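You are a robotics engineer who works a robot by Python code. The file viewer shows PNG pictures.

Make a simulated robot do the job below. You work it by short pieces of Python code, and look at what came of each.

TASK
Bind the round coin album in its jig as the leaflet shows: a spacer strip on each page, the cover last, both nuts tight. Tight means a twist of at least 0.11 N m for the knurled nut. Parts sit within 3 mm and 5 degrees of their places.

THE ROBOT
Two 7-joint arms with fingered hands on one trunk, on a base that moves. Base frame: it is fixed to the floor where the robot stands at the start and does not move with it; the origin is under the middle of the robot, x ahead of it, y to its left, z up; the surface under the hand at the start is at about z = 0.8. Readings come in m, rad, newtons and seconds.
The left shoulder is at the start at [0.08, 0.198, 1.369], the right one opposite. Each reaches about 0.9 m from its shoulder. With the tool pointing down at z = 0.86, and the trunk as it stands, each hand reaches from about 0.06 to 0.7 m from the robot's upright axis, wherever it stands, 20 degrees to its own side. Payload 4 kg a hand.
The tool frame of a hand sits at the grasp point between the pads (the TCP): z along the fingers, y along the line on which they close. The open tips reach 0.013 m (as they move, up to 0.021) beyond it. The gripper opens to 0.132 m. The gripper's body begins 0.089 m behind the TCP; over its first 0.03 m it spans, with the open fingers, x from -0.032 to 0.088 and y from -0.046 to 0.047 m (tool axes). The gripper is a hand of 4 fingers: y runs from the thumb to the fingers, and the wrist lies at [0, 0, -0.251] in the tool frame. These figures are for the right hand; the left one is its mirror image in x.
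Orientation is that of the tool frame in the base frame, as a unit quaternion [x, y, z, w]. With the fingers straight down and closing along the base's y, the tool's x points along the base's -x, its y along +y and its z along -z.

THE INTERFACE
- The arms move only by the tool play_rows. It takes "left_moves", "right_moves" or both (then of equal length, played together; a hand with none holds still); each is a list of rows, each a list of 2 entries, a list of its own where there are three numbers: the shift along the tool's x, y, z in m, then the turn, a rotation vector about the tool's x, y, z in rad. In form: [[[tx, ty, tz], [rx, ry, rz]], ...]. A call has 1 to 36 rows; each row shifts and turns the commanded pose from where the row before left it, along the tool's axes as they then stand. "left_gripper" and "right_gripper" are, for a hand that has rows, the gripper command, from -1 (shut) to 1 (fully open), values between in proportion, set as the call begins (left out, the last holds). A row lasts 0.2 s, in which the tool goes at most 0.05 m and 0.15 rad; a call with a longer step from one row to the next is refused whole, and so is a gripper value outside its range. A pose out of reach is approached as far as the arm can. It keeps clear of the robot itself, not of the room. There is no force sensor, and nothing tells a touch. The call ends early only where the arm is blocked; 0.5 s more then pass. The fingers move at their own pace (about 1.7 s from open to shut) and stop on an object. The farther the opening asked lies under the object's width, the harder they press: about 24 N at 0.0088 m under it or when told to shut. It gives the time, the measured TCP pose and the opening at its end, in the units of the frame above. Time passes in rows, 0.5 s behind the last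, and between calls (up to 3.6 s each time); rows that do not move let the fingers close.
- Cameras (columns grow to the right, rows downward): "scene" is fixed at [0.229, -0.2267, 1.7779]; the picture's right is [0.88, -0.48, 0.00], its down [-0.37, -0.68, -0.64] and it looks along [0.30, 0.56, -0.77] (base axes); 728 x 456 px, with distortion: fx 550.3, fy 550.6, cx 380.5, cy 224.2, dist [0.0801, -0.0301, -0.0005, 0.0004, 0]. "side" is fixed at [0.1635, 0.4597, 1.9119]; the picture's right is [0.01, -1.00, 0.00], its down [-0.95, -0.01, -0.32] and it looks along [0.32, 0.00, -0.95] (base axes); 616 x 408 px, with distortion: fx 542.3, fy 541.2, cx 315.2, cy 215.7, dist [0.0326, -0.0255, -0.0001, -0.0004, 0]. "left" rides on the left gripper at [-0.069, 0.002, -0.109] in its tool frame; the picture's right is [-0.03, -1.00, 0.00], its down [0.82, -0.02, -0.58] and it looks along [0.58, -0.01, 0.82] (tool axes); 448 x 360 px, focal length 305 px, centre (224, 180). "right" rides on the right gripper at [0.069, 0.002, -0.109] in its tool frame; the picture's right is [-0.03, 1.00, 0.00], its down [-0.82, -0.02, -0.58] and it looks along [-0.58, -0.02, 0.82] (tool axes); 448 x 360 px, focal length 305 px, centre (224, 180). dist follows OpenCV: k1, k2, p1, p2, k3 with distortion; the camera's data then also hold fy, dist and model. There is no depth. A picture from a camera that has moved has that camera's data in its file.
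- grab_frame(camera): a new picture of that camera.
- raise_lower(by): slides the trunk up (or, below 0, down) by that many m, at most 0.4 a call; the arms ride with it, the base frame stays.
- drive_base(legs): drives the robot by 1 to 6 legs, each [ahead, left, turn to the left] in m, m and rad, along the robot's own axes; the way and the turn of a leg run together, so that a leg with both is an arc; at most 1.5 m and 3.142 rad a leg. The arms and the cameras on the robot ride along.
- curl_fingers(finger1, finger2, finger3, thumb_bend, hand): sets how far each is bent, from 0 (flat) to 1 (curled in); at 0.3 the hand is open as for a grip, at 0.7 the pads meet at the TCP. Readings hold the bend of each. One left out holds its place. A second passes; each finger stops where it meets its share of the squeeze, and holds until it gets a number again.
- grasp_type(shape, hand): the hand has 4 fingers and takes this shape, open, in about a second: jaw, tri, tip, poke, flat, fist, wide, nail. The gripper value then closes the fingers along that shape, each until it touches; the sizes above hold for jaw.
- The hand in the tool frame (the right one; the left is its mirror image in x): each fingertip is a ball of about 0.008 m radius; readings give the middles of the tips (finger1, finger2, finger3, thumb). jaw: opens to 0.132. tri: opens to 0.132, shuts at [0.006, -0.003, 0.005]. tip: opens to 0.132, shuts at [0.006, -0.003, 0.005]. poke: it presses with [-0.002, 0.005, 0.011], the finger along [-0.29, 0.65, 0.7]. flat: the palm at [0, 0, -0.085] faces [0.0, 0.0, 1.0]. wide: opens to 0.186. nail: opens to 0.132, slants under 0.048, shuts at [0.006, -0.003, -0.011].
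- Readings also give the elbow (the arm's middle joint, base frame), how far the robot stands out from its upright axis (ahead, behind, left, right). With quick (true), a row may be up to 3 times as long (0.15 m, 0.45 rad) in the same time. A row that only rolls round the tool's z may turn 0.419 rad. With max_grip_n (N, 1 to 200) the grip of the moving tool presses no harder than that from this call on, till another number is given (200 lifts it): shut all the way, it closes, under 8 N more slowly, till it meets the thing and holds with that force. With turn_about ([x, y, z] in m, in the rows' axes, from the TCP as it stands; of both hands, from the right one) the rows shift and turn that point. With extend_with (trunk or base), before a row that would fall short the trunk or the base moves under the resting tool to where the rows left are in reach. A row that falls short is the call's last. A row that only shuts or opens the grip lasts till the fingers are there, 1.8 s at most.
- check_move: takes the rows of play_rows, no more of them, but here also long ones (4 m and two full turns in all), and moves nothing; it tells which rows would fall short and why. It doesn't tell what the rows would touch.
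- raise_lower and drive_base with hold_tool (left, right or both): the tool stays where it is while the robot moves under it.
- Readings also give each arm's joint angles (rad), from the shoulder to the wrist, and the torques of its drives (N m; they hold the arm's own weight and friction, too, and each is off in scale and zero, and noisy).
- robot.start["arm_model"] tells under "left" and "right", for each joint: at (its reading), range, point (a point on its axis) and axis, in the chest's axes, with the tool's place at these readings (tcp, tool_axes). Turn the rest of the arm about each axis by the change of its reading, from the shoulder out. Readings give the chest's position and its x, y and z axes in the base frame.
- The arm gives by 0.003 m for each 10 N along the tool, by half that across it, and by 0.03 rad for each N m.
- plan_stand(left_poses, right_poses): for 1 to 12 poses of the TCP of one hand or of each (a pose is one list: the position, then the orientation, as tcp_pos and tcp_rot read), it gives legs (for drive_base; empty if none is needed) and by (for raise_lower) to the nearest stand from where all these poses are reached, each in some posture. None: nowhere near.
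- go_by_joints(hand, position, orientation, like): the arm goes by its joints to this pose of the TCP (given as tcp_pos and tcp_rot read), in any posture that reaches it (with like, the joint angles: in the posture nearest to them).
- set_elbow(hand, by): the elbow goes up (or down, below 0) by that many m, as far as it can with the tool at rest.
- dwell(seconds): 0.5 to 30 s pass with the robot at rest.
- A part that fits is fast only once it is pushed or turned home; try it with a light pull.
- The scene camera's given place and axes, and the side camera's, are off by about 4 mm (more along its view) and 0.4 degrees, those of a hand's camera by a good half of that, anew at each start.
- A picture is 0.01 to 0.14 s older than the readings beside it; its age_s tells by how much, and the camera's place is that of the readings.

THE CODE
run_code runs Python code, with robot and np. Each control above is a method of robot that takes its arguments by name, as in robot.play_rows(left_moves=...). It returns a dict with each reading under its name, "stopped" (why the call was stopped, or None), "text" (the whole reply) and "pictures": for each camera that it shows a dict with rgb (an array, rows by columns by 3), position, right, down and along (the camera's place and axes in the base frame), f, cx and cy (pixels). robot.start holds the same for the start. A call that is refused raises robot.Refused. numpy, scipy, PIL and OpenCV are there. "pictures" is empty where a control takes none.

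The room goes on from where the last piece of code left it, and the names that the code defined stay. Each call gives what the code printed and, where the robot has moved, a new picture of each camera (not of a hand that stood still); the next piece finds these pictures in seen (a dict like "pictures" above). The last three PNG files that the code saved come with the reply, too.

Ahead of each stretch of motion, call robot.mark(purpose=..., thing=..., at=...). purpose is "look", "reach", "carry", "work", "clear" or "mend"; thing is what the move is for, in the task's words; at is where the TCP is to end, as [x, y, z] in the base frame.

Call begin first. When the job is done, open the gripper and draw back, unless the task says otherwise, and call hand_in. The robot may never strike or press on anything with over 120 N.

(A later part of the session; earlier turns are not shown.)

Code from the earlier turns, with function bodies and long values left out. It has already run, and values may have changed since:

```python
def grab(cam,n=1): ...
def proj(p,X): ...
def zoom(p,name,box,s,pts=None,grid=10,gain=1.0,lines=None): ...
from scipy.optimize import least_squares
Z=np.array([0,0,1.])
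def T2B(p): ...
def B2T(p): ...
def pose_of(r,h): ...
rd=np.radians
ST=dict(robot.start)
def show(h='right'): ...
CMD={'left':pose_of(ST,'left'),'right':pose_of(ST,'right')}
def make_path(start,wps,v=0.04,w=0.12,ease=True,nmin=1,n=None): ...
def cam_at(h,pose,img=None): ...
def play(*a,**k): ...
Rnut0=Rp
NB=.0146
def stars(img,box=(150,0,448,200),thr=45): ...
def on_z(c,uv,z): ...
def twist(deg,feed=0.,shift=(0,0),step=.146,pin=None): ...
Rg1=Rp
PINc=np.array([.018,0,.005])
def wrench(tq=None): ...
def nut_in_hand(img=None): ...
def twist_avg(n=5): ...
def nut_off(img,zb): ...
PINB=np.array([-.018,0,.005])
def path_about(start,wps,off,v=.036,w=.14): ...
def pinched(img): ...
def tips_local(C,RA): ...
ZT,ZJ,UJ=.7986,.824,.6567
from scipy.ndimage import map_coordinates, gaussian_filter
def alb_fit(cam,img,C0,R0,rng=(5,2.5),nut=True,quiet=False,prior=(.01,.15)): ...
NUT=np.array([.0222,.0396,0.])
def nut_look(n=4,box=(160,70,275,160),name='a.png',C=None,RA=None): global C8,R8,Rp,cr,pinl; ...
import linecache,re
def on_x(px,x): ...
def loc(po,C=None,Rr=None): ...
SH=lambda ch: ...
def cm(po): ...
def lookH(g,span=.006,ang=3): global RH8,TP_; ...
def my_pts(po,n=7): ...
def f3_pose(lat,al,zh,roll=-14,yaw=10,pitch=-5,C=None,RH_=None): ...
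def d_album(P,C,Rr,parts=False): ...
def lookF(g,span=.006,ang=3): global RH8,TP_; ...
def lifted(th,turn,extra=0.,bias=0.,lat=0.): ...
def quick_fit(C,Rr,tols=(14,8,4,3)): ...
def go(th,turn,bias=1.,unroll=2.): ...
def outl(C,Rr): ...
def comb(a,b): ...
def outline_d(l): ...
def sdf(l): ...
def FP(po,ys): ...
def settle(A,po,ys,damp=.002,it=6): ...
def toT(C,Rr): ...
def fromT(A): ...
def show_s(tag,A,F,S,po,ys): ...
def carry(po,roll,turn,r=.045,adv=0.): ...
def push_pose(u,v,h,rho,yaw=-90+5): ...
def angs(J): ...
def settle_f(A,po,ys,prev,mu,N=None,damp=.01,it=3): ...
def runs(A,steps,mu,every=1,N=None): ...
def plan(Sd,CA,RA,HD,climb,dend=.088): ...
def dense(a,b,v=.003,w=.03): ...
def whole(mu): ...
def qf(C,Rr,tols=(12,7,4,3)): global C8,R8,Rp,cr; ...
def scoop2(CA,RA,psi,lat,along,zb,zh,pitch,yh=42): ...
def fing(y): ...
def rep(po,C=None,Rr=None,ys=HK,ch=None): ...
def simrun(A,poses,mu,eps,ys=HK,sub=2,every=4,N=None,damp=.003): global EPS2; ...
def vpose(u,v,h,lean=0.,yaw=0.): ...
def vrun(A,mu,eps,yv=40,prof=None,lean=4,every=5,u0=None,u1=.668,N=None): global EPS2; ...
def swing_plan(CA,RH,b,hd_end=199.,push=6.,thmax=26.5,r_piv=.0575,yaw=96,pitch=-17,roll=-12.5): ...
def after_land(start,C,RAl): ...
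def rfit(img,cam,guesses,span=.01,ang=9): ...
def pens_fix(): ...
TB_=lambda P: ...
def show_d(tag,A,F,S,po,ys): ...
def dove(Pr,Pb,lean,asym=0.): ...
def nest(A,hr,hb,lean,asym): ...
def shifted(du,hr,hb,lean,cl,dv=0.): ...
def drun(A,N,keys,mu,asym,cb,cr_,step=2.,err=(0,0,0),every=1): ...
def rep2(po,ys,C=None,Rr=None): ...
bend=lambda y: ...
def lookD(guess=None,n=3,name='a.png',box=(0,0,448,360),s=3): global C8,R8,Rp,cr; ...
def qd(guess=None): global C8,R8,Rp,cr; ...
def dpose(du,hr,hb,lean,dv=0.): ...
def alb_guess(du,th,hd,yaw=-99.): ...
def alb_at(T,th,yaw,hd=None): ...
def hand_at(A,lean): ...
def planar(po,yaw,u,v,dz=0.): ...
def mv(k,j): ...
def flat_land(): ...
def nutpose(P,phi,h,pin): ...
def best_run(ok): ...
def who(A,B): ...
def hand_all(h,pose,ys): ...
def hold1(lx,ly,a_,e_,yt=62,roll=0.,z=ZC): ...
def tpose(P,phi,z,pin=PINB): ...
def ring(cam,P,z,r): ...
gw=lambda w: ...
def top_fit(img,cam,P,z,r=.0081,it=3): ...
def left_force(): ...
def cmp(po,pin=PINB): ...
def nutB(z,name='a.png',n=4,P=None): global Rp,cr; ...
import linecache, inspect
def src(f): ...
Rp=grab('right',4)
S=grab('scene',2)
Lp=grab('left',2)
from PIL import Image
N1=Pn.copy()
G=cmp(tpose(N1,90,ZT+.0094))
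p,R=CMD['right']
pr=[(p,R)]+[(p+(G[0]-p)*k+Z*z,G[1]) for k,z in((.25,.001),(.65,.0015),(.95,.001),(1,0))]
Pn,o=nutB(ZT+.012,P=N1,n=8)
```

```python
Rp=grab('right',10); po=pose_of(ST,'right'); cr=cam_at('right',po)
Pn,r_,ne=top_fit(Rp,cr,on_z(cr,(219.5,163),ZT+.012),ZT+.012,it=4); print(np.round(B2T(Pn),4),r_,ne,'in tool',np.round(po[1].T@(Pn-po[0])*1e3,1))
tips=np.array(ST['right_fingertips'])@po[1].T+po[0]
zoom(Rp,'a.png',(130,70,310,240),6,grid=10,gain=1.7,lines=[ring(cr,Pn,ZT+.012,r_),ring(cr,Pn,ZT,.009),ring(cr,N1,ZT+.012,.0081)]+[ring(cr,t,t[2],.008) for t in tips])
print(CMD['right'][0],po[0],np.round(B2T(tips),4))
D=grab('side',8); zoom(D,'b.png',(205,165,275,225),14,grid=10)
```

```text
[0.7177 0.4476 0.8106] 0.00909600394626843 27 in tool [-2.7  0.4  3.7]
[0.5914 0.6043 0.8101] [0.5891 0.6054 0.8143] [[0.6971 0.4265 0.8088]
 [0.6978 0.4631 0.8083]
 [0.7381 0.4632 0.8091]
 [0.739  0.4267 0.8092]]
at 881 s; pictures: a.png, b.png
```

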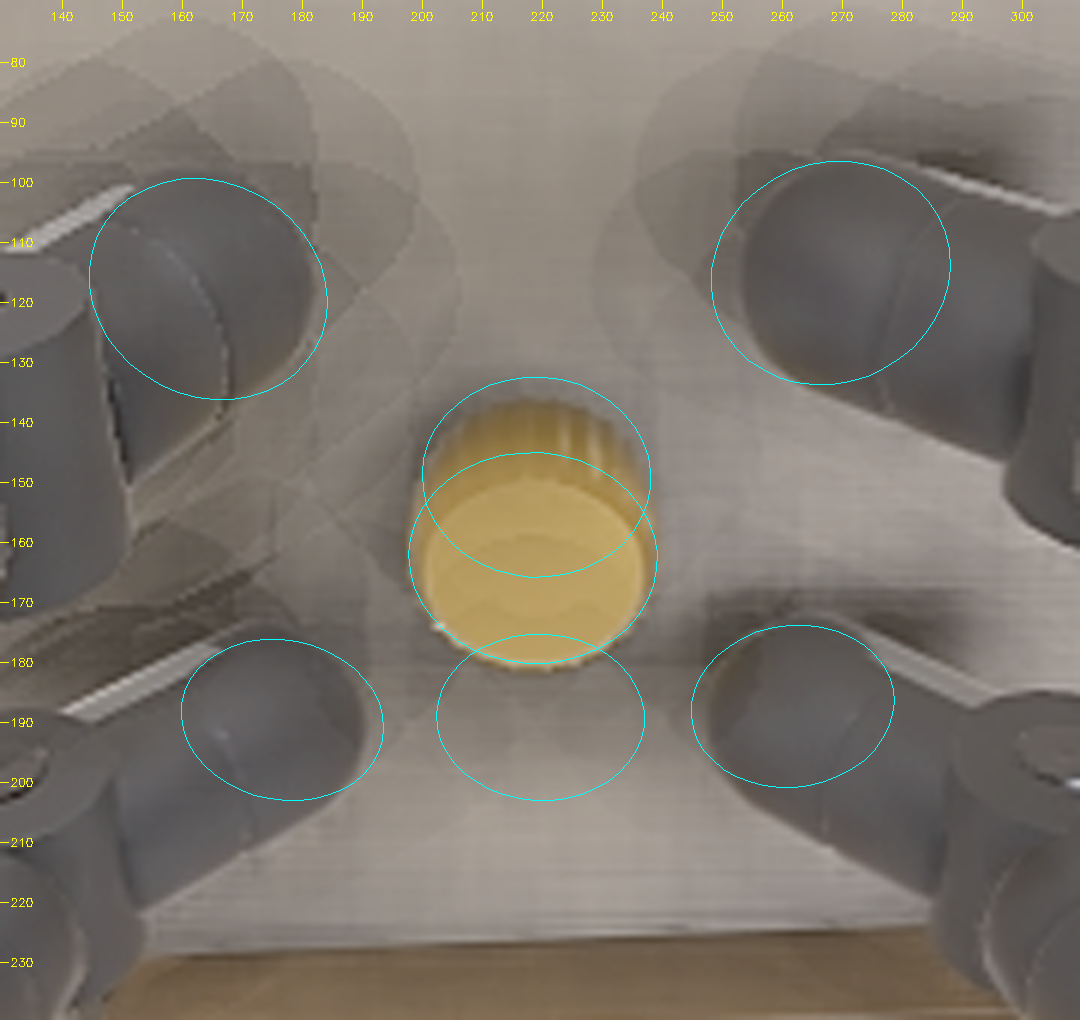

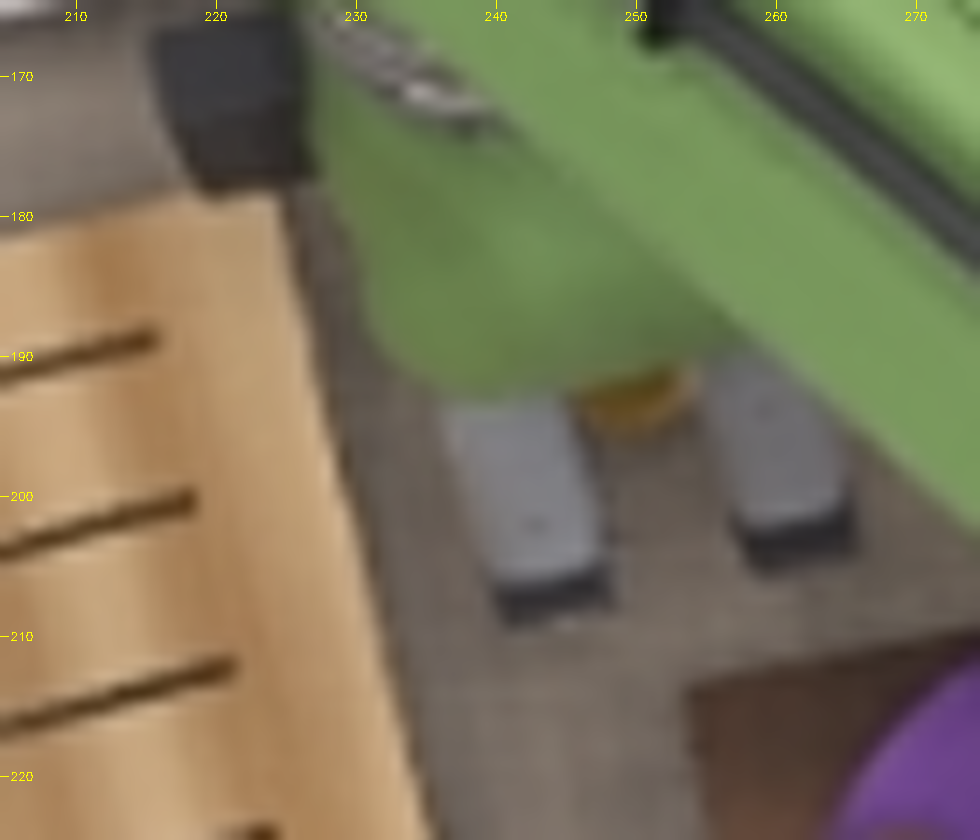

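```python
from scipy.spatial import ConvexHull
def nut_sil(cam,P,zb,ax=None):
    t_=np.linspace(0,2*np.pi,48,endpoint=False); c,s=np.cos(t_),np.sin(t_)
    pts=np.vstack([np.c_[r*c,r*s,z+0*c] for r,z in((.0081,.012),(.009,.0111),(.009,.0009),(.0081,0))])
    if ax is not None: pts=pts@ax.T
    Q=proj(cam,pts+np.r_[P[:2],zb]); return Q[ConvexHull(Q).vertices]
def sil_fit(img,cam,P,zb,it=4,free=False,thr=7):
    "nut's place from its yellow outline; zb: height of its underside"
    A=img['avg']; Y=gaussian_filter(A[...,0]+A[...,1]-2*A[...,2],.6); x0=np.r_[P[:2],zb]; x=x0.copy()
    for _ in range(it):
        H=nut_sil(cam,x,x[2]); H2=np.vstack([H,H[:1]]); L=np.r_[0,np.cumsum(np.linalg.norm(np.diff(H2,axis=0),axis=1))]; ss=np.linspace(0,L[-1],60,endpoint=False)
        Q=np.c_[np.interp(ss,L,H2[:,0]),np.interp(ss,L,H2[:,1])]; T_=np.roll(Q,-1,0)-np.roll(Q,1,0); N=np.c_[T_[:,1],-T_[:,0]]; N/=np.linalg.norm(N,axis=1)[:,None]; N*=np.sign(((Q-Q.mean(0))*N).sum(1))[:,None]
        s=np.arange(-4,4.01,.25); E=[]
        for i in range(60):
            q=Q[i]+s[:,None]*N[i]; g=-np.gradient(map_coordinates(Y,(q[:,1],q[:,0]),order=1))*4; j=g.argmax()
            if g[j]>thr and 2<j<len(s)-3: w=np.clip(g[j-3:j+4]-.5*g[j],0,None); E.append((Q[i]+(w@s[j-3:j+4]/w.sum())*N[i],N[i]))
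        if len(E)<8: return x,len(E),9
        Qe=np.array([e[0] for e in E]); Ne=np.array([e[1] for e in E])
        f=lambda y:np.r_[((nut_sil(cam,y,y[2])@Ne.T).max(0)-(Qe*Ne).sum(1))/.4,(y[2]-zb)/(.003 if free else 1e-5)]
        sol=least_squares(f,x,x_scale=.001,loss='soft_l1',diff_step=1e-5); x=sol.x
    return x,len(E),.4*np.sqrt((sol.fun[:-1]**2).mean())
def nutS(zb,P=None,name='a.png',n=6,pin=None,box=(165,140,275,225)):
    global Rp,cr
    pin_=PINB if pin is None else pin
    Rp=grab('right',n); po=pose_of(ST,'right'); cr=cam_at('right',po); pn=po[0]+po[1]@pin_
    x,ne,rms=sil_fit(Rp,cr,pn if P is None else P,zb); o=po[1].T@(np.r_[x[:2],pn[2]]-pn)*1e3
    print('nut at',np.round(B2T(x),4),'n %d rms %.2f'%(ne,rms),'from pinch x,y',np.round(o[:2],2),'balls %.1f over its underside'%((pn[2]-zb)*1e3))
    H=nut_sil(cr,x,x[2]); zoom(Rp,name,box,10,grid=10,gain=1.4,lines=[np.vstack([H,H[:1]])]); return x,o
for fr in(False,True):
    x,ne,rms=sil_fit(Rp,cr,Pn,ZT,free=fr); print(np.round(B2T(x),4),ne,rms)
N1=sil_fit(Rp,cr,Pn,ZT)[0]
p,R=CMD['right']; up=[(p+Z*.003,R),(p+Z*.0058,R)]
G=tpose(N1,90,ZT+.0118); G=(G[0]+T2B([.002,0,0]),G[1]); 
pr=up+[(up[-1][0]+(G[0]-up[-1][0])*k,G[1]) for k in(.2,.6,.92,1)]
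print(np.round(B2T(np.array([q[0] for q in pr])),4))
robot.mark(purpose='mend',thing='second knurled nut',at=G[0].tolist())
play(right=pr); print(ST['right_fingertips'],ST['right_joint torques'])
Pn,o=nutS(ZT,P=N1)
```

```text
[0.7178 0.4491 0.7986] 60 0.7967617507091913
[0.718  0.4514 0.7947] 60 0.4501005922429627
[[0.7201 0.4433 0.8131]
 [0.7201 0.4433 0.8159]
 [0.72   0.4408 0.8158]
 [0.7199 0.436  0.8156]
 [0.7198 0.432  0.8154]
 [0.7198 0.4311 0.8154]]
right n 6 err mm [-2.5  0.1 -0.2] mrad [ 2. -9. -1.] w 0.0288 q [-0.234, 0.48, 0.469, 0.641, 0.62, -1.925, -1.941] t 882.6
[[0.0182, 0.0199, 0.0053], [-0.0179, 0.0206, 0.0056], [-0.0179, -0.0225, 0.0056], [0.0194, -0.0207, 0.0052]] [-0.05, 21.01, 13.65, 10.2, -0.12, -0.08, 0.07]
nut at [0.718  0.4482 0.7986] n 60 rms 0.80 from pinch x,y [ 1.01 -0.62] balls 11.6 over its underside
at 883 s; pictures: scene, right, side, a.png
```

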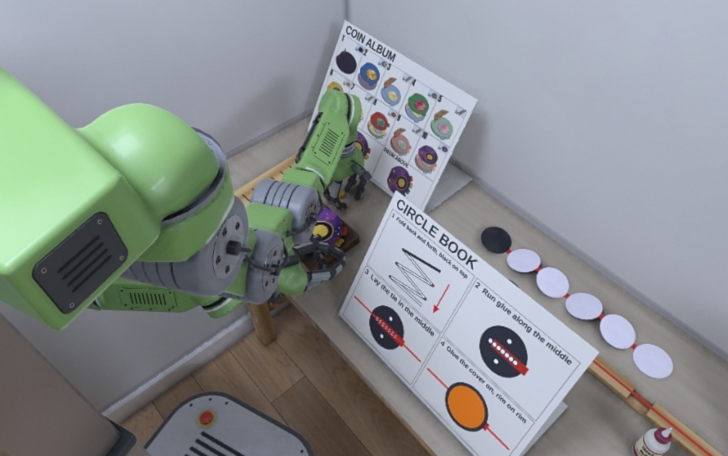

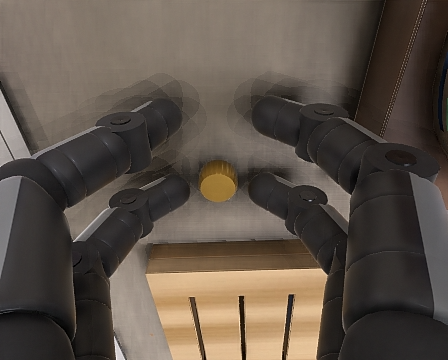

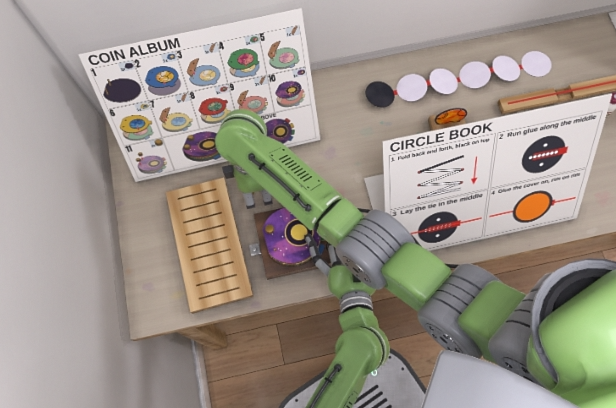

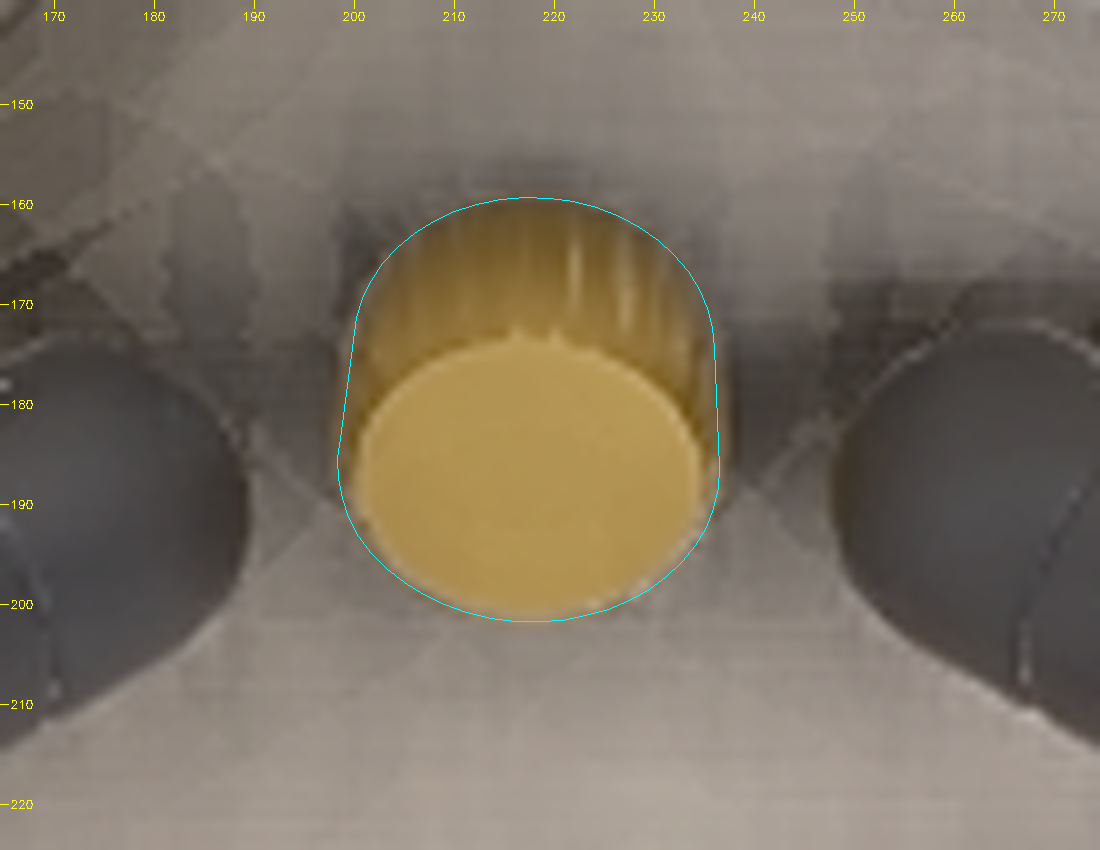

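```python
def face_fit(img,cam,P,z,r=.0081,it=4):
    "centre of the bright top face"
    A=img['avg']; Y=gaussian_filter(A[...,0]+A[...,1]-.6*A[...,2],.5); P=np.array(P,float)
    for _ in range(it):
        t_=np.linspace(0,2*np.pi,48,endpoint=False); Q=proj(cam,np.c_[P[0]+r*np.cos(t_),P[1]+r*np.sin(t_),z+0*t_]); T_=np.roll(Q,-1,0)-np.roll(Q,1,0); N=np.c_[T_[:,1],-T_[:,0]]; N/=np.linalg.norm(N,axis=1)[:,None]; N*=np.sign(((Q-Q.mean(0))*N).sum(1))[:,None]
        s=np.arange(-2.5,2.51,.25); E=[]
        for i in range(48):
            q=Q[i]+s[:,None]*N[i]; g=-np.gradient(map_coordinates(Y,(q[:,1],q[:,0]),order=1))*4; j=g.argmax()
            if g[j]>6 and 2<j<len(s)-3: w=np.clip(g[j-3:j+4]-.5*g[j],0,None); E.append((t_[i],Q[i]+(w@s[j-3:j+4]/w.sum())*N[i],N[i]))
        if len(E)<8: return np.r_[P[:2],z],r,len(E)
        te=np.array([e[0] for e in E]); Qe=np.array([e[1] for e in E]); Ne=np.array([e[2] for e in E])
        f=lambda x:np.r_[((proj(cam,np.c_[x[0]+x[2]*np.cos(te),x[1]+x[2]*np.sin(te),z+0*te])-Qe)*Ne).sum(1)/.3,(x[2]-.0081)/.0002]
        sol=least_squares(f,[P[0],P[1],r],x_scale=.001,loss='soft_l1'); P[:2]=sol.x[:2]; r=sol.x[2]
    return np.r_[P[:2],z],r,len(E)
def nutF(zt,P=None,name='a.png',n=6,pair=(1,2),box=(165,140,275,225)):
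    global Rp,cr
    Rp=grab('right',n); po=pose_of(ST,'right'); cr=cam_at('right',po); ft=np.array(ST['right_fingertips']); pl_=ft[list(pair)].mean(0); pn=po[0]+po[1]@pl_
    x,r_,ne=face_fit(Rp,cr,pn if P is None else P,zt); o=po[1].T@(np.r_[x[:2],pn[2]]-pn)*1e3
    print('nut at',np.round(B2T(x),4),'n %d r %.2f'%(ne,r_*1e3),'from pinch x,y',np.round(o[:2],2),'balls %.1f under its top'%((zt-pn[2])*1e3),'tips y',np.round(ft[list(pair),1]*1e3,1),'px',np.round(proj(cr,x[None])[0],1))
    zoom(Rp,name,box,10,grid=10,gain=1.4,lines=[ring(cr,x,zt,r_)]); return x,o
Pn,o=nutF(ZT+.012,P=Pn,name='b.png')
p,R=CMD['right']; G=(p+R@np.array([np.clip(o[0],-1,1)*1e-3,-.0004,0])-Z*.0009,R)
robot.mark(purpose='reach',thing='second knurled nut',at=G[0].tolist())
play(right=[G,G]); print(ST['right_joint torques']); Pn,o=nutF(ZT+.012,P=Pn,name='b.png')
if abs(o[0])<.6:
    play(right=[G]*3,rg=gw(.012),max_grip_n=8); print(ST['right_fingertips'],ST['right_bend'],ST['right_joint torques']); Pn,o=nutF(ZT+.012,P=Pn)
```

```text
nut at [0.718  0.4482 0.8106] n 48 r 8.20 from pinch x,y [0.9  0.35] balls 1.0 under its top tips y [ 20.6 -22.5] px [217.3 188. ]
right n 2 err mm [-3.   1.9 -0.1] mrad [ 1. -7. -1.] w 0.0288 q [-0.232, 0.48, 0.466, 0.641, 0.618, -1.923, -1.944] t 888.0
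[-0.21, 21.4, 14.11, 9.8, -0.1, 0.08, -0.03]
nut at [0.7172 0.45   0.8106] n 48 r 8.17 from pinch x,y [-0.03  1.04] balls 1.8 under its top tips y [ 20.6 -22.5] px [218.8 190.7]
right n 3 err mm [-2.9  2.1  0.1] mrad [ 2. -6. -1.] w 0.0123 q [-0.23, 0.483, 0.464, 0.637, 0.62, -1.923, -1.946] t 890.9
[[0.0184, 0.0136, 0.0052], [-0.0178, 0.0149, 0.0063], [-0.0178, -0.0138, 0.0057], [0.0181, -0.0146, 0.0047]] [0.67, 0.65, 0.66, 0.66] [0.35, 20.6, 12.15, 8.6, -0.14, 0.05, 0.14]
nut at [0.7174 0.4495 0.8106] n 7 r 8.15 from pinch x,y [ 0.59 -0.57] balls 2.0 under its top tips y [ 14.9 -13.8] px [218.5 189.1]
at 892 s; pictures: scene, right, side, b.png, a.png
```

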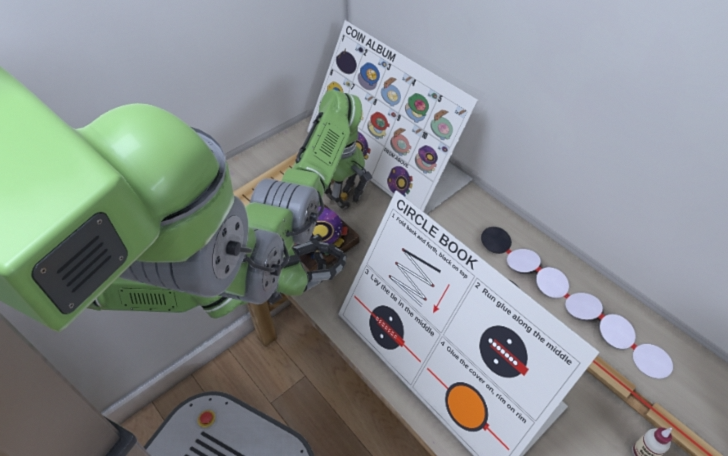

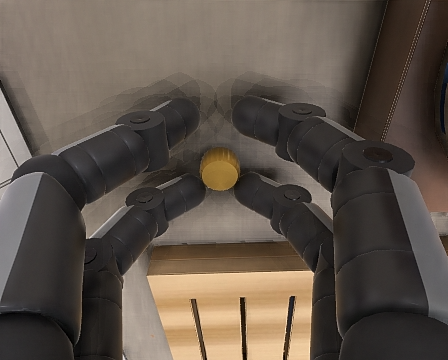

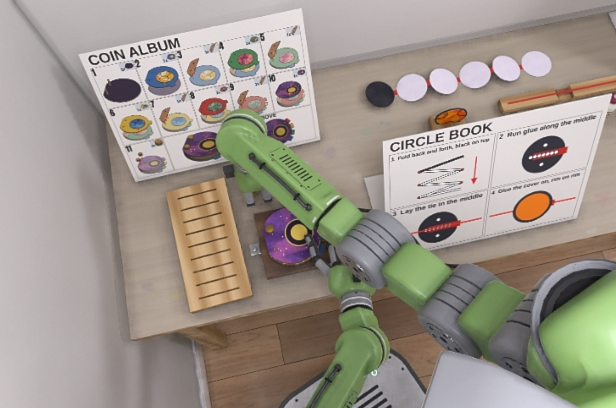

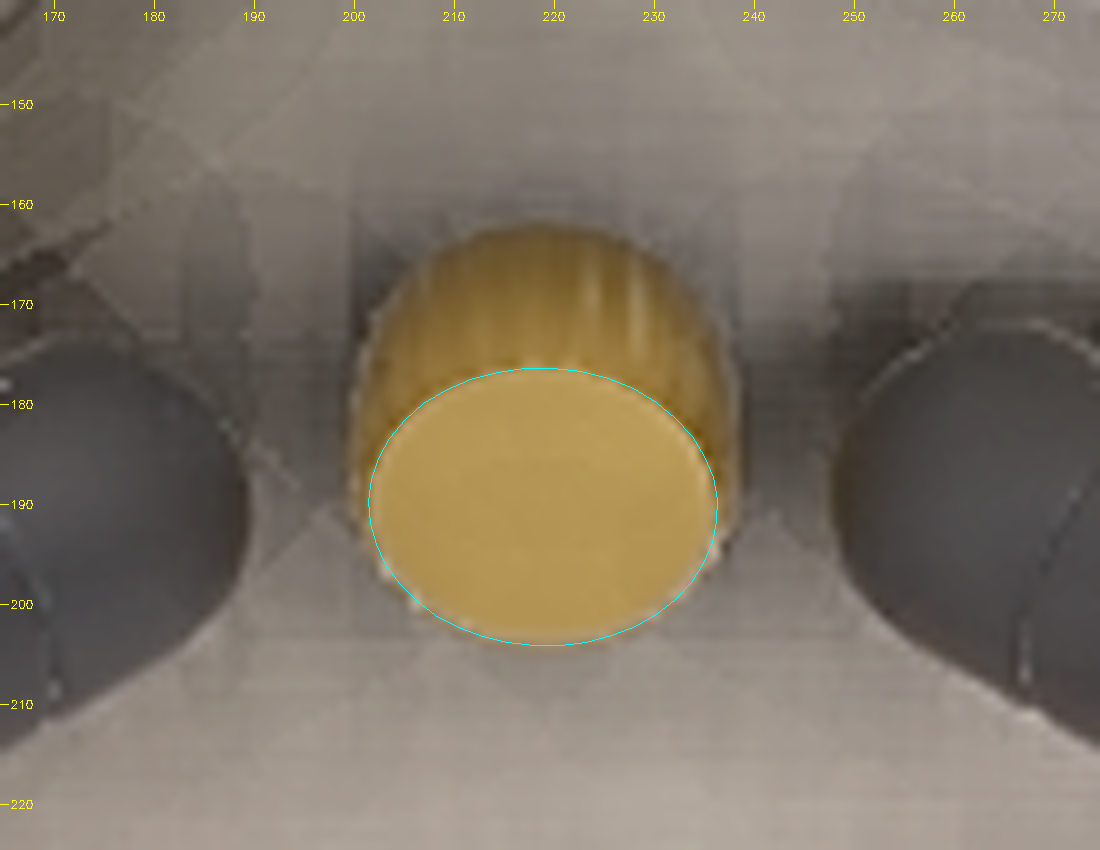

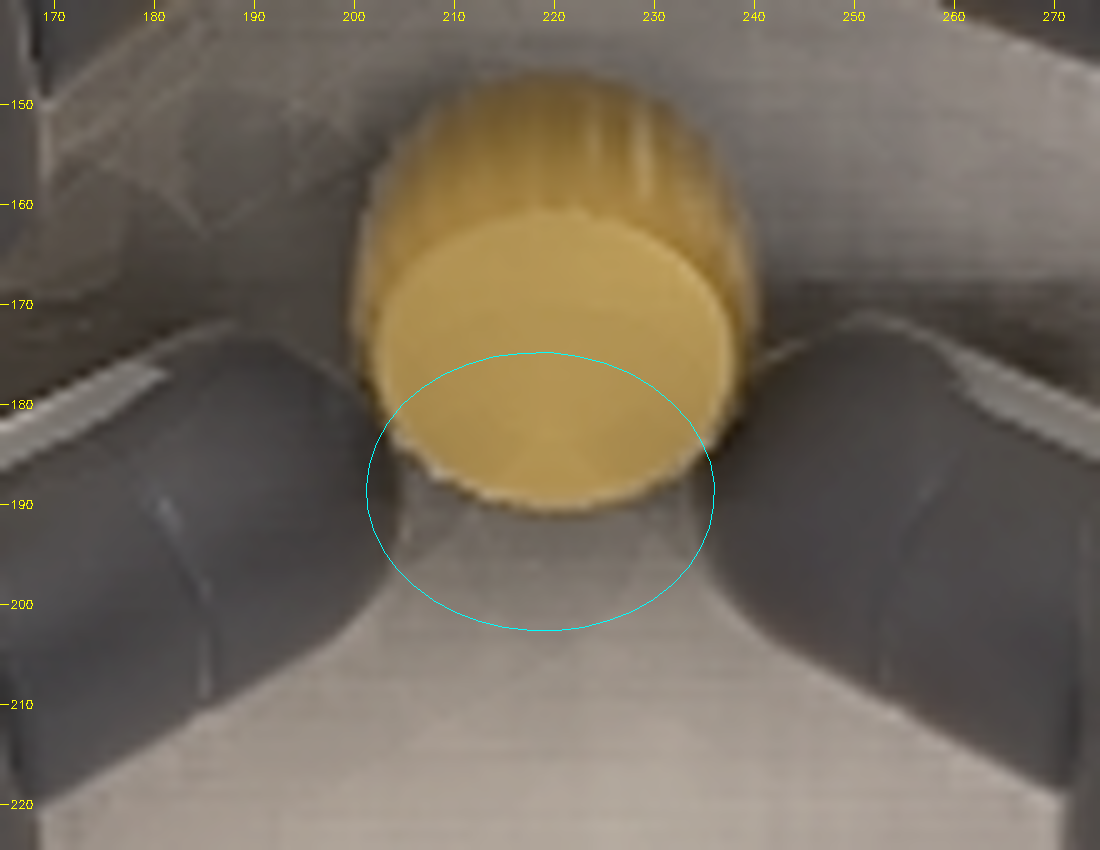

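```python
Rp=grab('right',10); po=pose_of(ST,'right'); cr=cam_at('right',po); ft=np.array(ST['right_fingertips'])
for zt in(.8106,.8124,.814):
    x,r_,ne=face_fit(Rp,cr,on_z(cr,(219.8,175.7),zt),zt); l=po[1].T@(x-po[0])
    print(zt,'r %.2f'%(r_*1e3),ne,'tool',np.round(l*1e3,2),'dist to balls',np.round(np.linalg.norm((ft[1:3]-l)[:,:2],axis=1)*1e3,2))
print(po[0],ST['right_joint torques'])
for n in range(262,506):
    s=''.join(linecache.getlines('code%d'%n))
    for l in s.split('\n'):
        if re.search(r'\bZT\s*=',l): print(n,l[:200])
```

```text
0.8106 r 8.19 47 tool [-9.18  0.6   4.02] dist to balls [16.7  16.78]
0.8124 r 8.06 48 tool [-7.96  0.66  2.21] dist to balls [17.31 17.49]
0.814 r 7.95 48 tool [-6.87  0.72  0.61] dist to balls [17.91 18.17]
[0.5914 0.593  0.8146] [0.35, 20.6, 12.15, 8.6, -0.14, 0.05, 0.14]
at 896 s; pictures: none, as the robot has not moved
```

```python
I3=(np.zeros(3),np.eye(3)); ctl=cam_at('right',I3)
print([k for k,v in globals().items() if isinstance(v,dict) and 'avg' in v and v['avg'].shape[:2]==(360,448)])
for nm in ['Rnut0','Rb4','Rg1','Rn1']:
    im=globals()[nm]
    for zt in(.0026,.0016):
        x,r_,ne=face_fit(im,ctl,np.array([.018,-.0009,zt]),zt); print(nm,zt,np.round(x*1e3,2),'r %.2f'%(r_*1e3),ne)
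x,r_,ne=face_fit(Rnut0,ctl,np.array([.018,-.0009,.0026]),.0026)
zoom(Rnut0,'a.png',(160,80,275,160),9,grid=10,gain=1.5,lines=[ring(ctl,x,.0026,r_)]+[ring(ctl,[.018,y],.005,.008) for y in(.0155,-.0175)])
zoom(Rg1,'b.png',(160,80,275,160),9,grid=10,gain=1.5)
zoom(Rp,'c.png',(160,80,275,220),8,grid=10,gain=1.8,lines=[ring(ctl,t,t[2],.008) for t in ft])
```

```text
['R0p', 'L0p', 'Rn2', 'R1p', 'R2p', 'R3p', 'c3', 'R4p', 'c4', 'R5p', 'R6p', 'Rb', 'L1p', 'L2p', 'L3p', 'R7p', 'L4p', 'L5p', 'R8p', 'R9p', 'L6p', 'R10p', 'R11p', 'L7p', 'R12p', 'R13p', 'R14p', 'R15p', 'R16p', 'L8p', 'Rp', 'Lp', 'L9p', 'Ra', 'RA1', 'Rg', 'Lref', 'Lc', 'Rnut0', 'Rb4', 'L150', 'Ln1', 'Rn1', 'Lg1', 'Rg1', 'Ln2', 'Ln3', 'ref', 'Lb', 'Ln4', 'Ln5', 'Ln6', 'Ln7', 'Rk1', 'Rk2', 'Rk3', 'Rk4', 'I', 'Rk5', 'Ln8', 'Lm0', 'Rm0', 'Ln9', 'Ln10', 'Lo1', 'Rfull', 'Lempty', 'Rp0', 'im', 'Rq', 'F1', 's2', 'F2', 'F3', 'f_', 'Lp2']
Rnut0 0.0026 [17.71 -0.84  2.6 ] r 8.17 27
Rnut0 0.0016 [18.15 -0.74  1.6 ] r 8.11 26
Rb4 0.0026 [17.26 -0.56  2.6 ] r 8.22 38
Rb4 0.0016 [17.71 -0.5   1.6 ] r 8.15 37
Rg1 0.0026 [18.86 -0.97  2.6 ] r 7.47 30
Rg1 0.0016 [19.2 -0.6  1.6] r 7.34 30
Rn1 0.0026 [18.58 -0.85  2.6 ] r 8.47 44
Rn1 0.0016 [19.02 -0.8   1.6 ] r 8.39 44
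at 896 s; pictures: a.png, b.png, c.png
```

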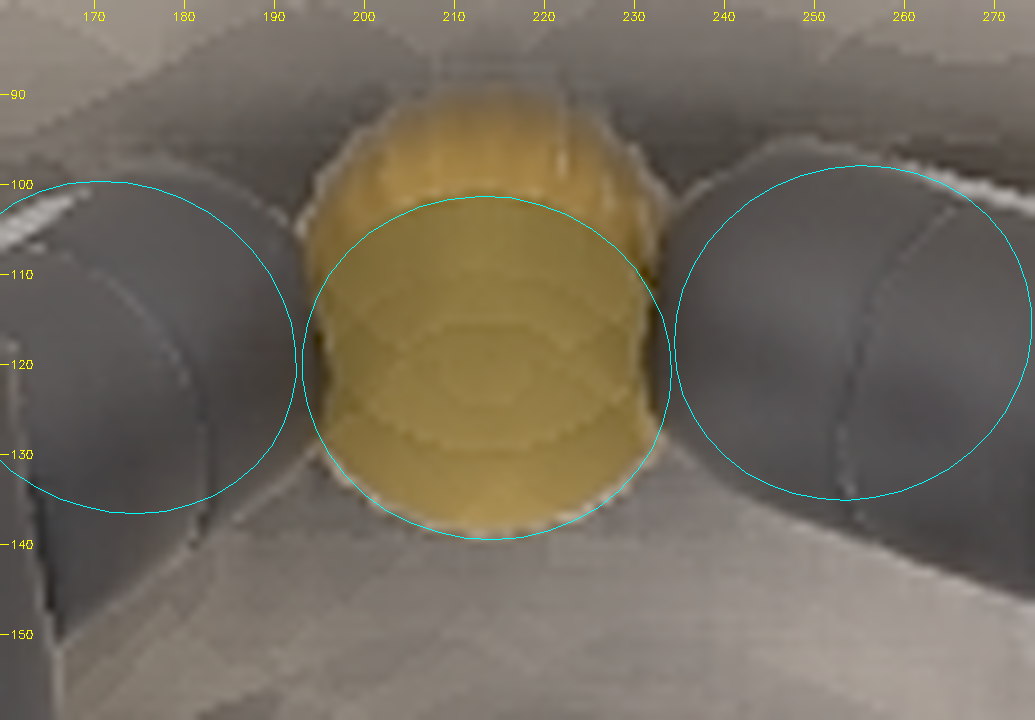

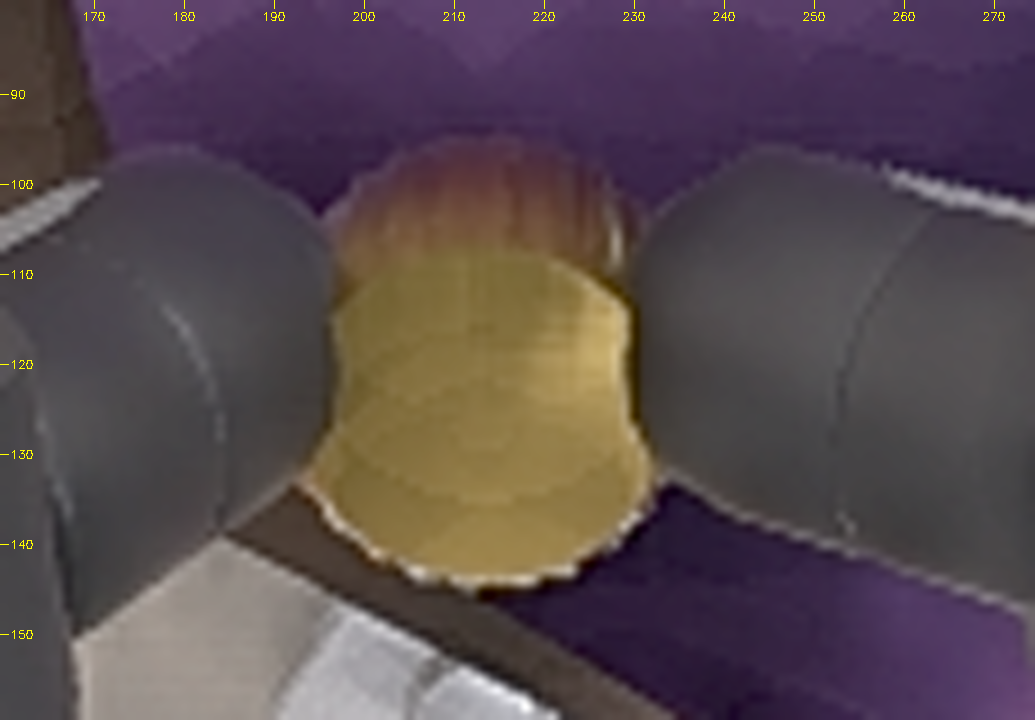

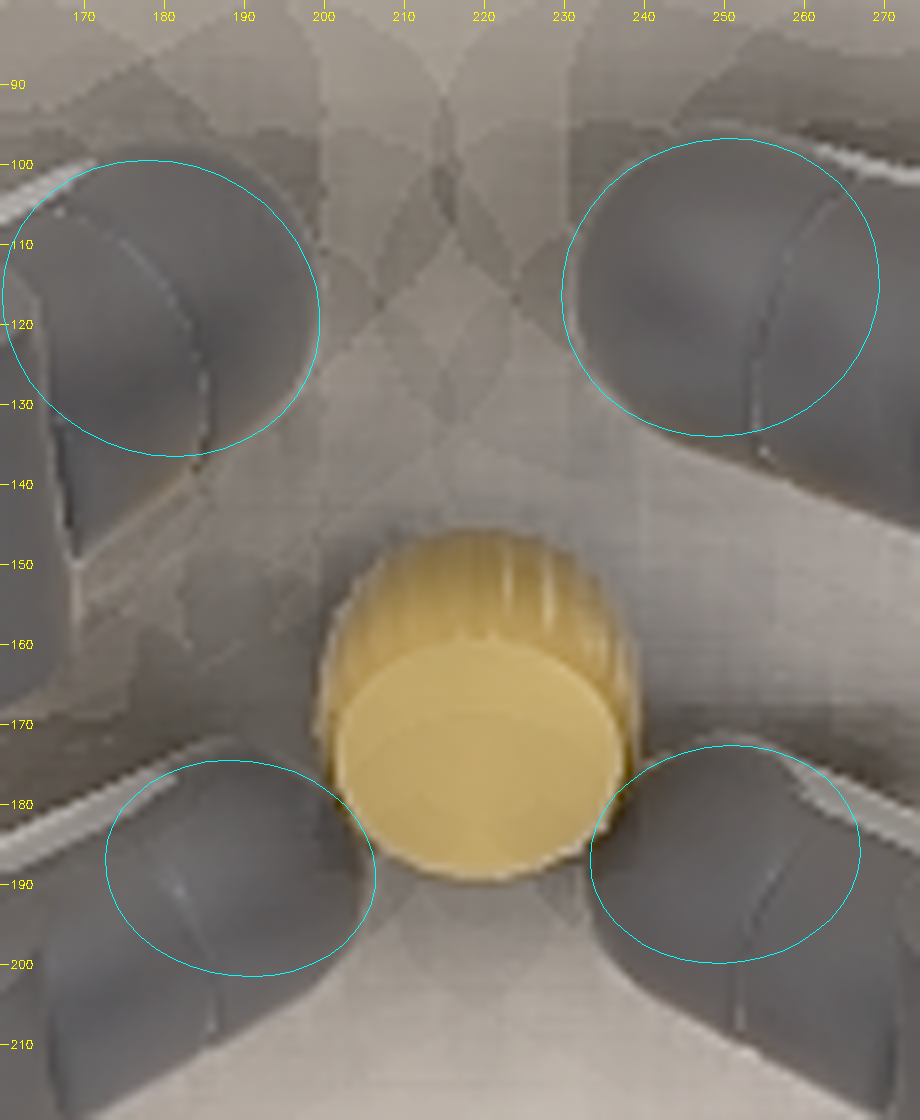

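```python
def nutT(z0=.003,x0=None,name='a.png',n=10,pair=(1,2),box=(165,140,275,225),r0=.0081):
    "nut's top face in the tool frame; its height from its size"
    global Rp
    Rp=grab('right',n); ft=np.array(ST['right_fingertips']); pl_=ft[list(pair)].mean(0); pl_[0]=np.sign(pl_[0])*.018
    x,r_,ne=face_fit(Rp,ctl,pl_ if x0 is None else x0,z0); c=ctl['position'] if isinstance(ctl,dict) and 'position' in ctl else np.array([.069,.002,-.109])
    xs=c+(x-c)*r0/r_
    print('n %d r %.2f'%(ne,r_*1e3),'at z0: x,y',np.round((x-pl_)[:2]*1e3,2),'| by size: x,y',np.round((xs-pl_)[:2]*1e3,2),'top z %.1f'%(xs[2]*1e3),'tips',np.round(ft[list(pair)]*1e3,1).tolist(),'px',np.round(proj(ctl,x[None])[0],1))
    zoom(Rp,name,box,10,grid=10,gain=1.4,lines=[ring(ctl,x,z0,r_)]); return x,(x-pl_)*1e3,(xs-pl_)*1e3
p,R=CMD['right']; up=p+Z*.0012
robot.mark(purpose='mend',thing='second knurled nut',at=(p+R@np.array([.0096,0,0])).tolist())
play(right=[(up,R)]*2,rg=gw(.026),max_grip_n=20); print(ST['right_fingertips'])
d=R@np.array([.0096,.0006,0])
play(right=[(up+d*.4,R),(up+d*.85,R),(p+d+Z*.0004,R)]); print(ST['right_joint torques'],pose_of(ST,'right')[0][2],CMD['right'][0][2])
x,o,os_=nutT(z0=CMD['right'][0][2]-.812)
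```

```text
right n 2 err mm [-2.  -0.   0.4] mrad [ 2. -9. -1.] w 0.0254 q [-0.232, 0.483, 0.468, 0.637, 0.62, -1.927, -1.943] t 896.9
[[0.0182, 0.0211, 0.0052], [-0.0172, 0.0206, 0.0044], [-0.0181, -0.0197, 0.0048], [0.0189, -0.0214, 0.0052]]
right n 3 err mm [-2.4  0.8  0.2] mrad [ 1. -7. -1.] w 0.0256 q [-0.218, 0.449, 0.49, 0.661, 0.627, -1.943, -1.95] t 897.9
[0.03, 21.28, 13.38, 9.97, -0.03, -0.12, 0.09] 0.8151 0.8149
n 48 r 8.05 at z0: x,y [0.28 0.17] | by size: x,y [-0.28  0.14] top z 3.6 tips [[-17.2, 20.6, 4.4], [-17.5, -20.6, 4.7]] px [219.  191.5]
at 899 s; pictures: scene, right, side, a.png
```

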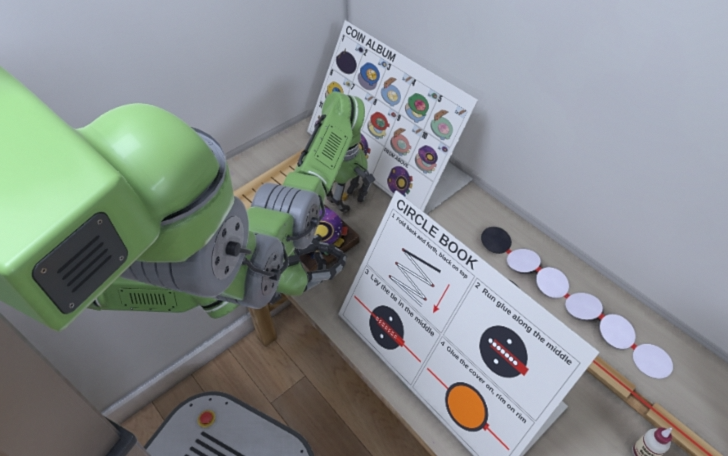

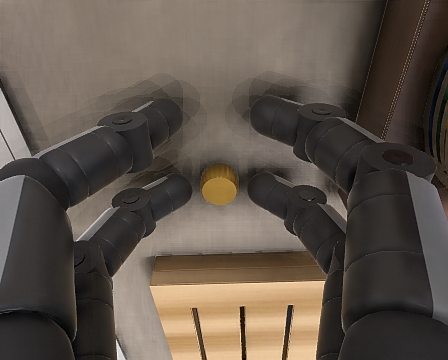

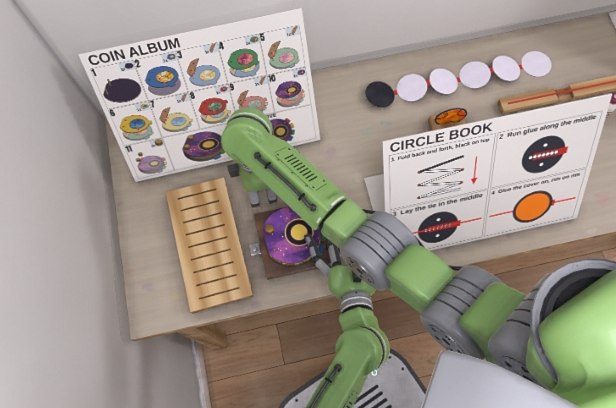

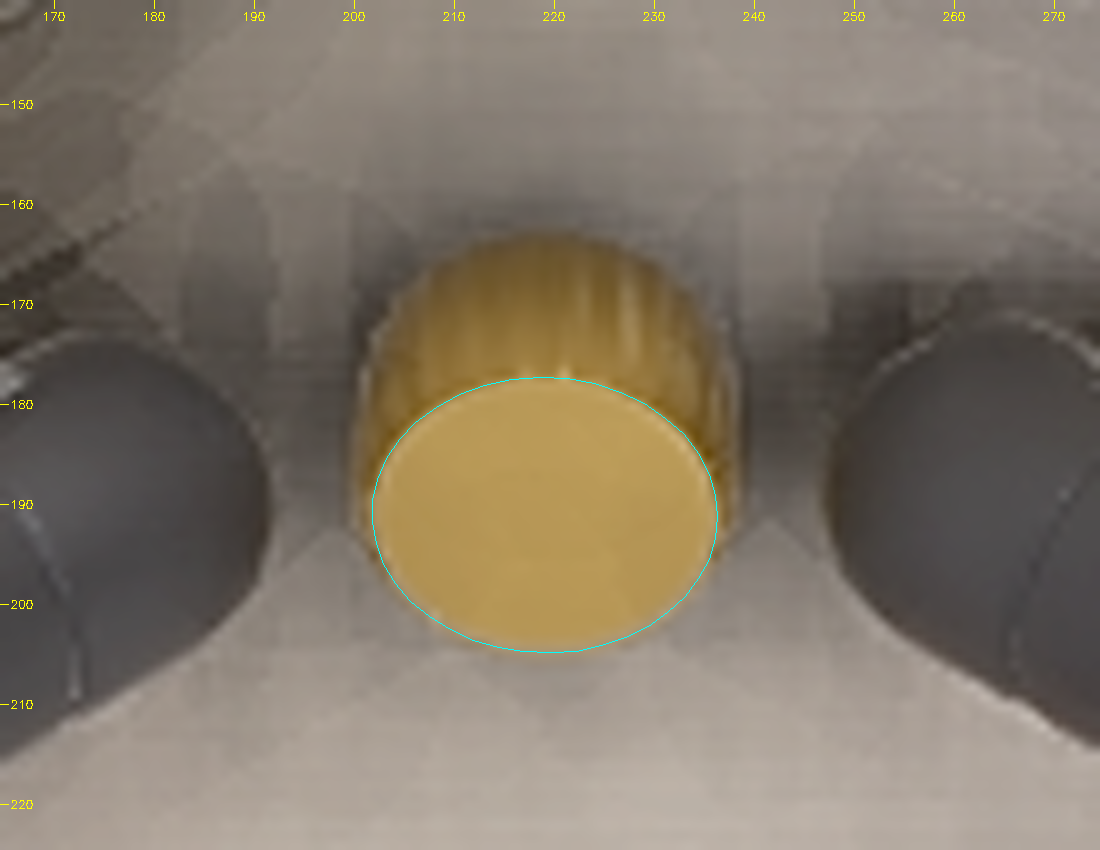

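```python
def ball_fit(img,c0,sgn,span=(-55,55),r=.008):
    "centre (tool frame, at given depth) and radius of a fingertip from its inner outline"
    A=img['avg']; Y=gaussian_filter(A.sum(2),.5); C=np.array([.069,.002,-.109]); c=np.array(c0,float)
    def outline(c,r,a):
        d=c-C; L=np.linalg.norm(d); d=d/L; e1=np.array([0,-sgn,0.]); e1-=d*(e1@d); e1/=np.linalg.norm(e1); e2=np.cross(d,e1)
        return proj(ctl,c+r*(np.cos(a)[:,None]*e1+np.sin(a)[:,None]*e2))
    a=rd(np.linspace(*span,25))
    for it in range(4):
        Q=outline(c,r,a); N=Q-proj(ctl,c[None]); N/=np.linalg.norm(N,axis=1)[:,None]; s=np.arange(-4,4.01,.25); E=[]
        for i in range(len(a)):
            q=Q[i]+s[:,None]*N[i]; g=np.gradient(map_coordinates(Y,(q[:,1],q[:,0]),order=1))*4; j=g.argmax()
            if g[j]>8 and 2<j<len(s)-3: w=np.clip(g[j-3:j+4]-.5*g[j],0,None); E.append((a[i],Q[i]+(w@s[j-3:j+4]/w.sum())*N[i],N[i]))
        ae=np.array([e[0] for e in E]); Qe=np.array([e[1] for e in E]); Ne=np.array([e[2] for e in E])
        f=lambda x:np.r_[((outline(np.r_[x[:2],c[2]],x[2],ae)-Qe)*Ne).sum(1)/.3,(x[2]-.008)/.0003]
        sol=least_squares(f,np.r_[c[:2],r],x_scale=.001,loss='soft_l1'); c[:2]=sol.x[:2]; r=sol.x[2]
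    return c,r,len(E),outline(c,r,rd(np.linspace(-90,90,30)))
Rp=grab('right',16); Ls=[]
for c0,sg in(([.018,.021,.005],1),([.018,-.021,.005],-1),([-.018,.021,.005],1),([-.018,-.021,.005],-1)):
    c,r,ne,ol=ball_fit(Rp,c0,sg); print(np.round(c*1e3,2),'r %.2f'%(r*1e3),ne); Ls.append(ol)
zoom(Rp,'a.png',(140,85,300,220),7,grid=10,gain=1.7,lines=Ls)
```

```text
[18.46 21.27  5.  ] r 7.77 23
[ 18.78 -20.92   5.  ] r 7.37 25
[-18.52  20.73   5.  ] r 7.38 23
[-18.38 -20.4    5.  ] r 7.54 25
at 904 s; pictures: a.png
```

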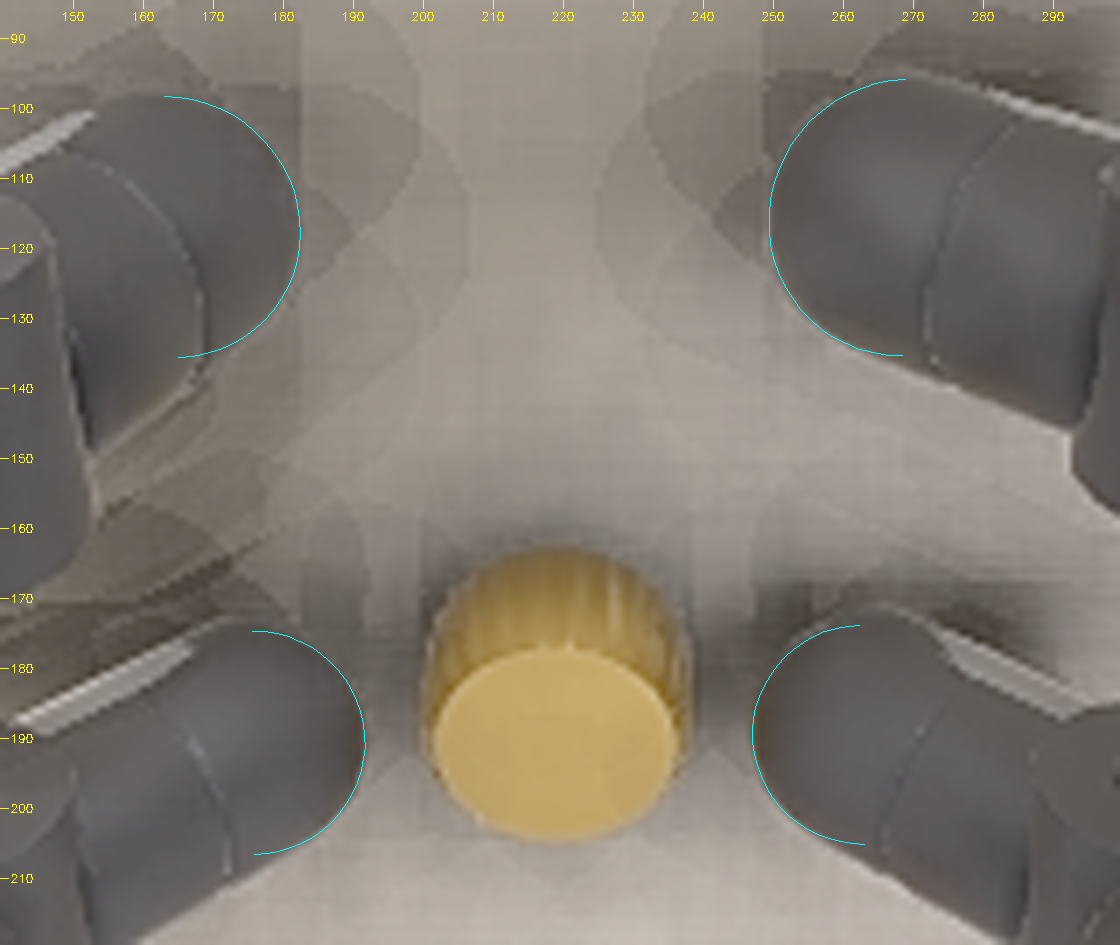

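```python
p,R=CMD['right']; G=(p+R@np.array([.00045,0,0])-Z*.0002,R)
play(right=[G]); x,o,os_=nutT(z0=.003,name='b.png')
if -.75<o[0]<.15:
    play(right=[G]*3,rg=gw(.011),max_grip_n=10); print(ST['right_fingertips'],ST['right_bend'],ST['right_joint torques']); x,o,os_=nutT(z0=.003,x0=x)
```

```text
right n 1 err mm [-2.4  1.6  0.5] mrad [ 2. -9. -1.] w 0.0256 q [-0.218, 0.449, 0.49, 0.661, 0.627, -1.943, -1.95] t 908.0
n 48 r 8.04 at z0: x,y [0.27 0.11] | by size: x,y [-0.35  0.08] top z 3.8 tips [[-17.2, 20.6, 4.4], [-17.5, -20.6, 4.7]] px [218.8 191.4]
at 909 s; pictures: scene, side, b.png
```

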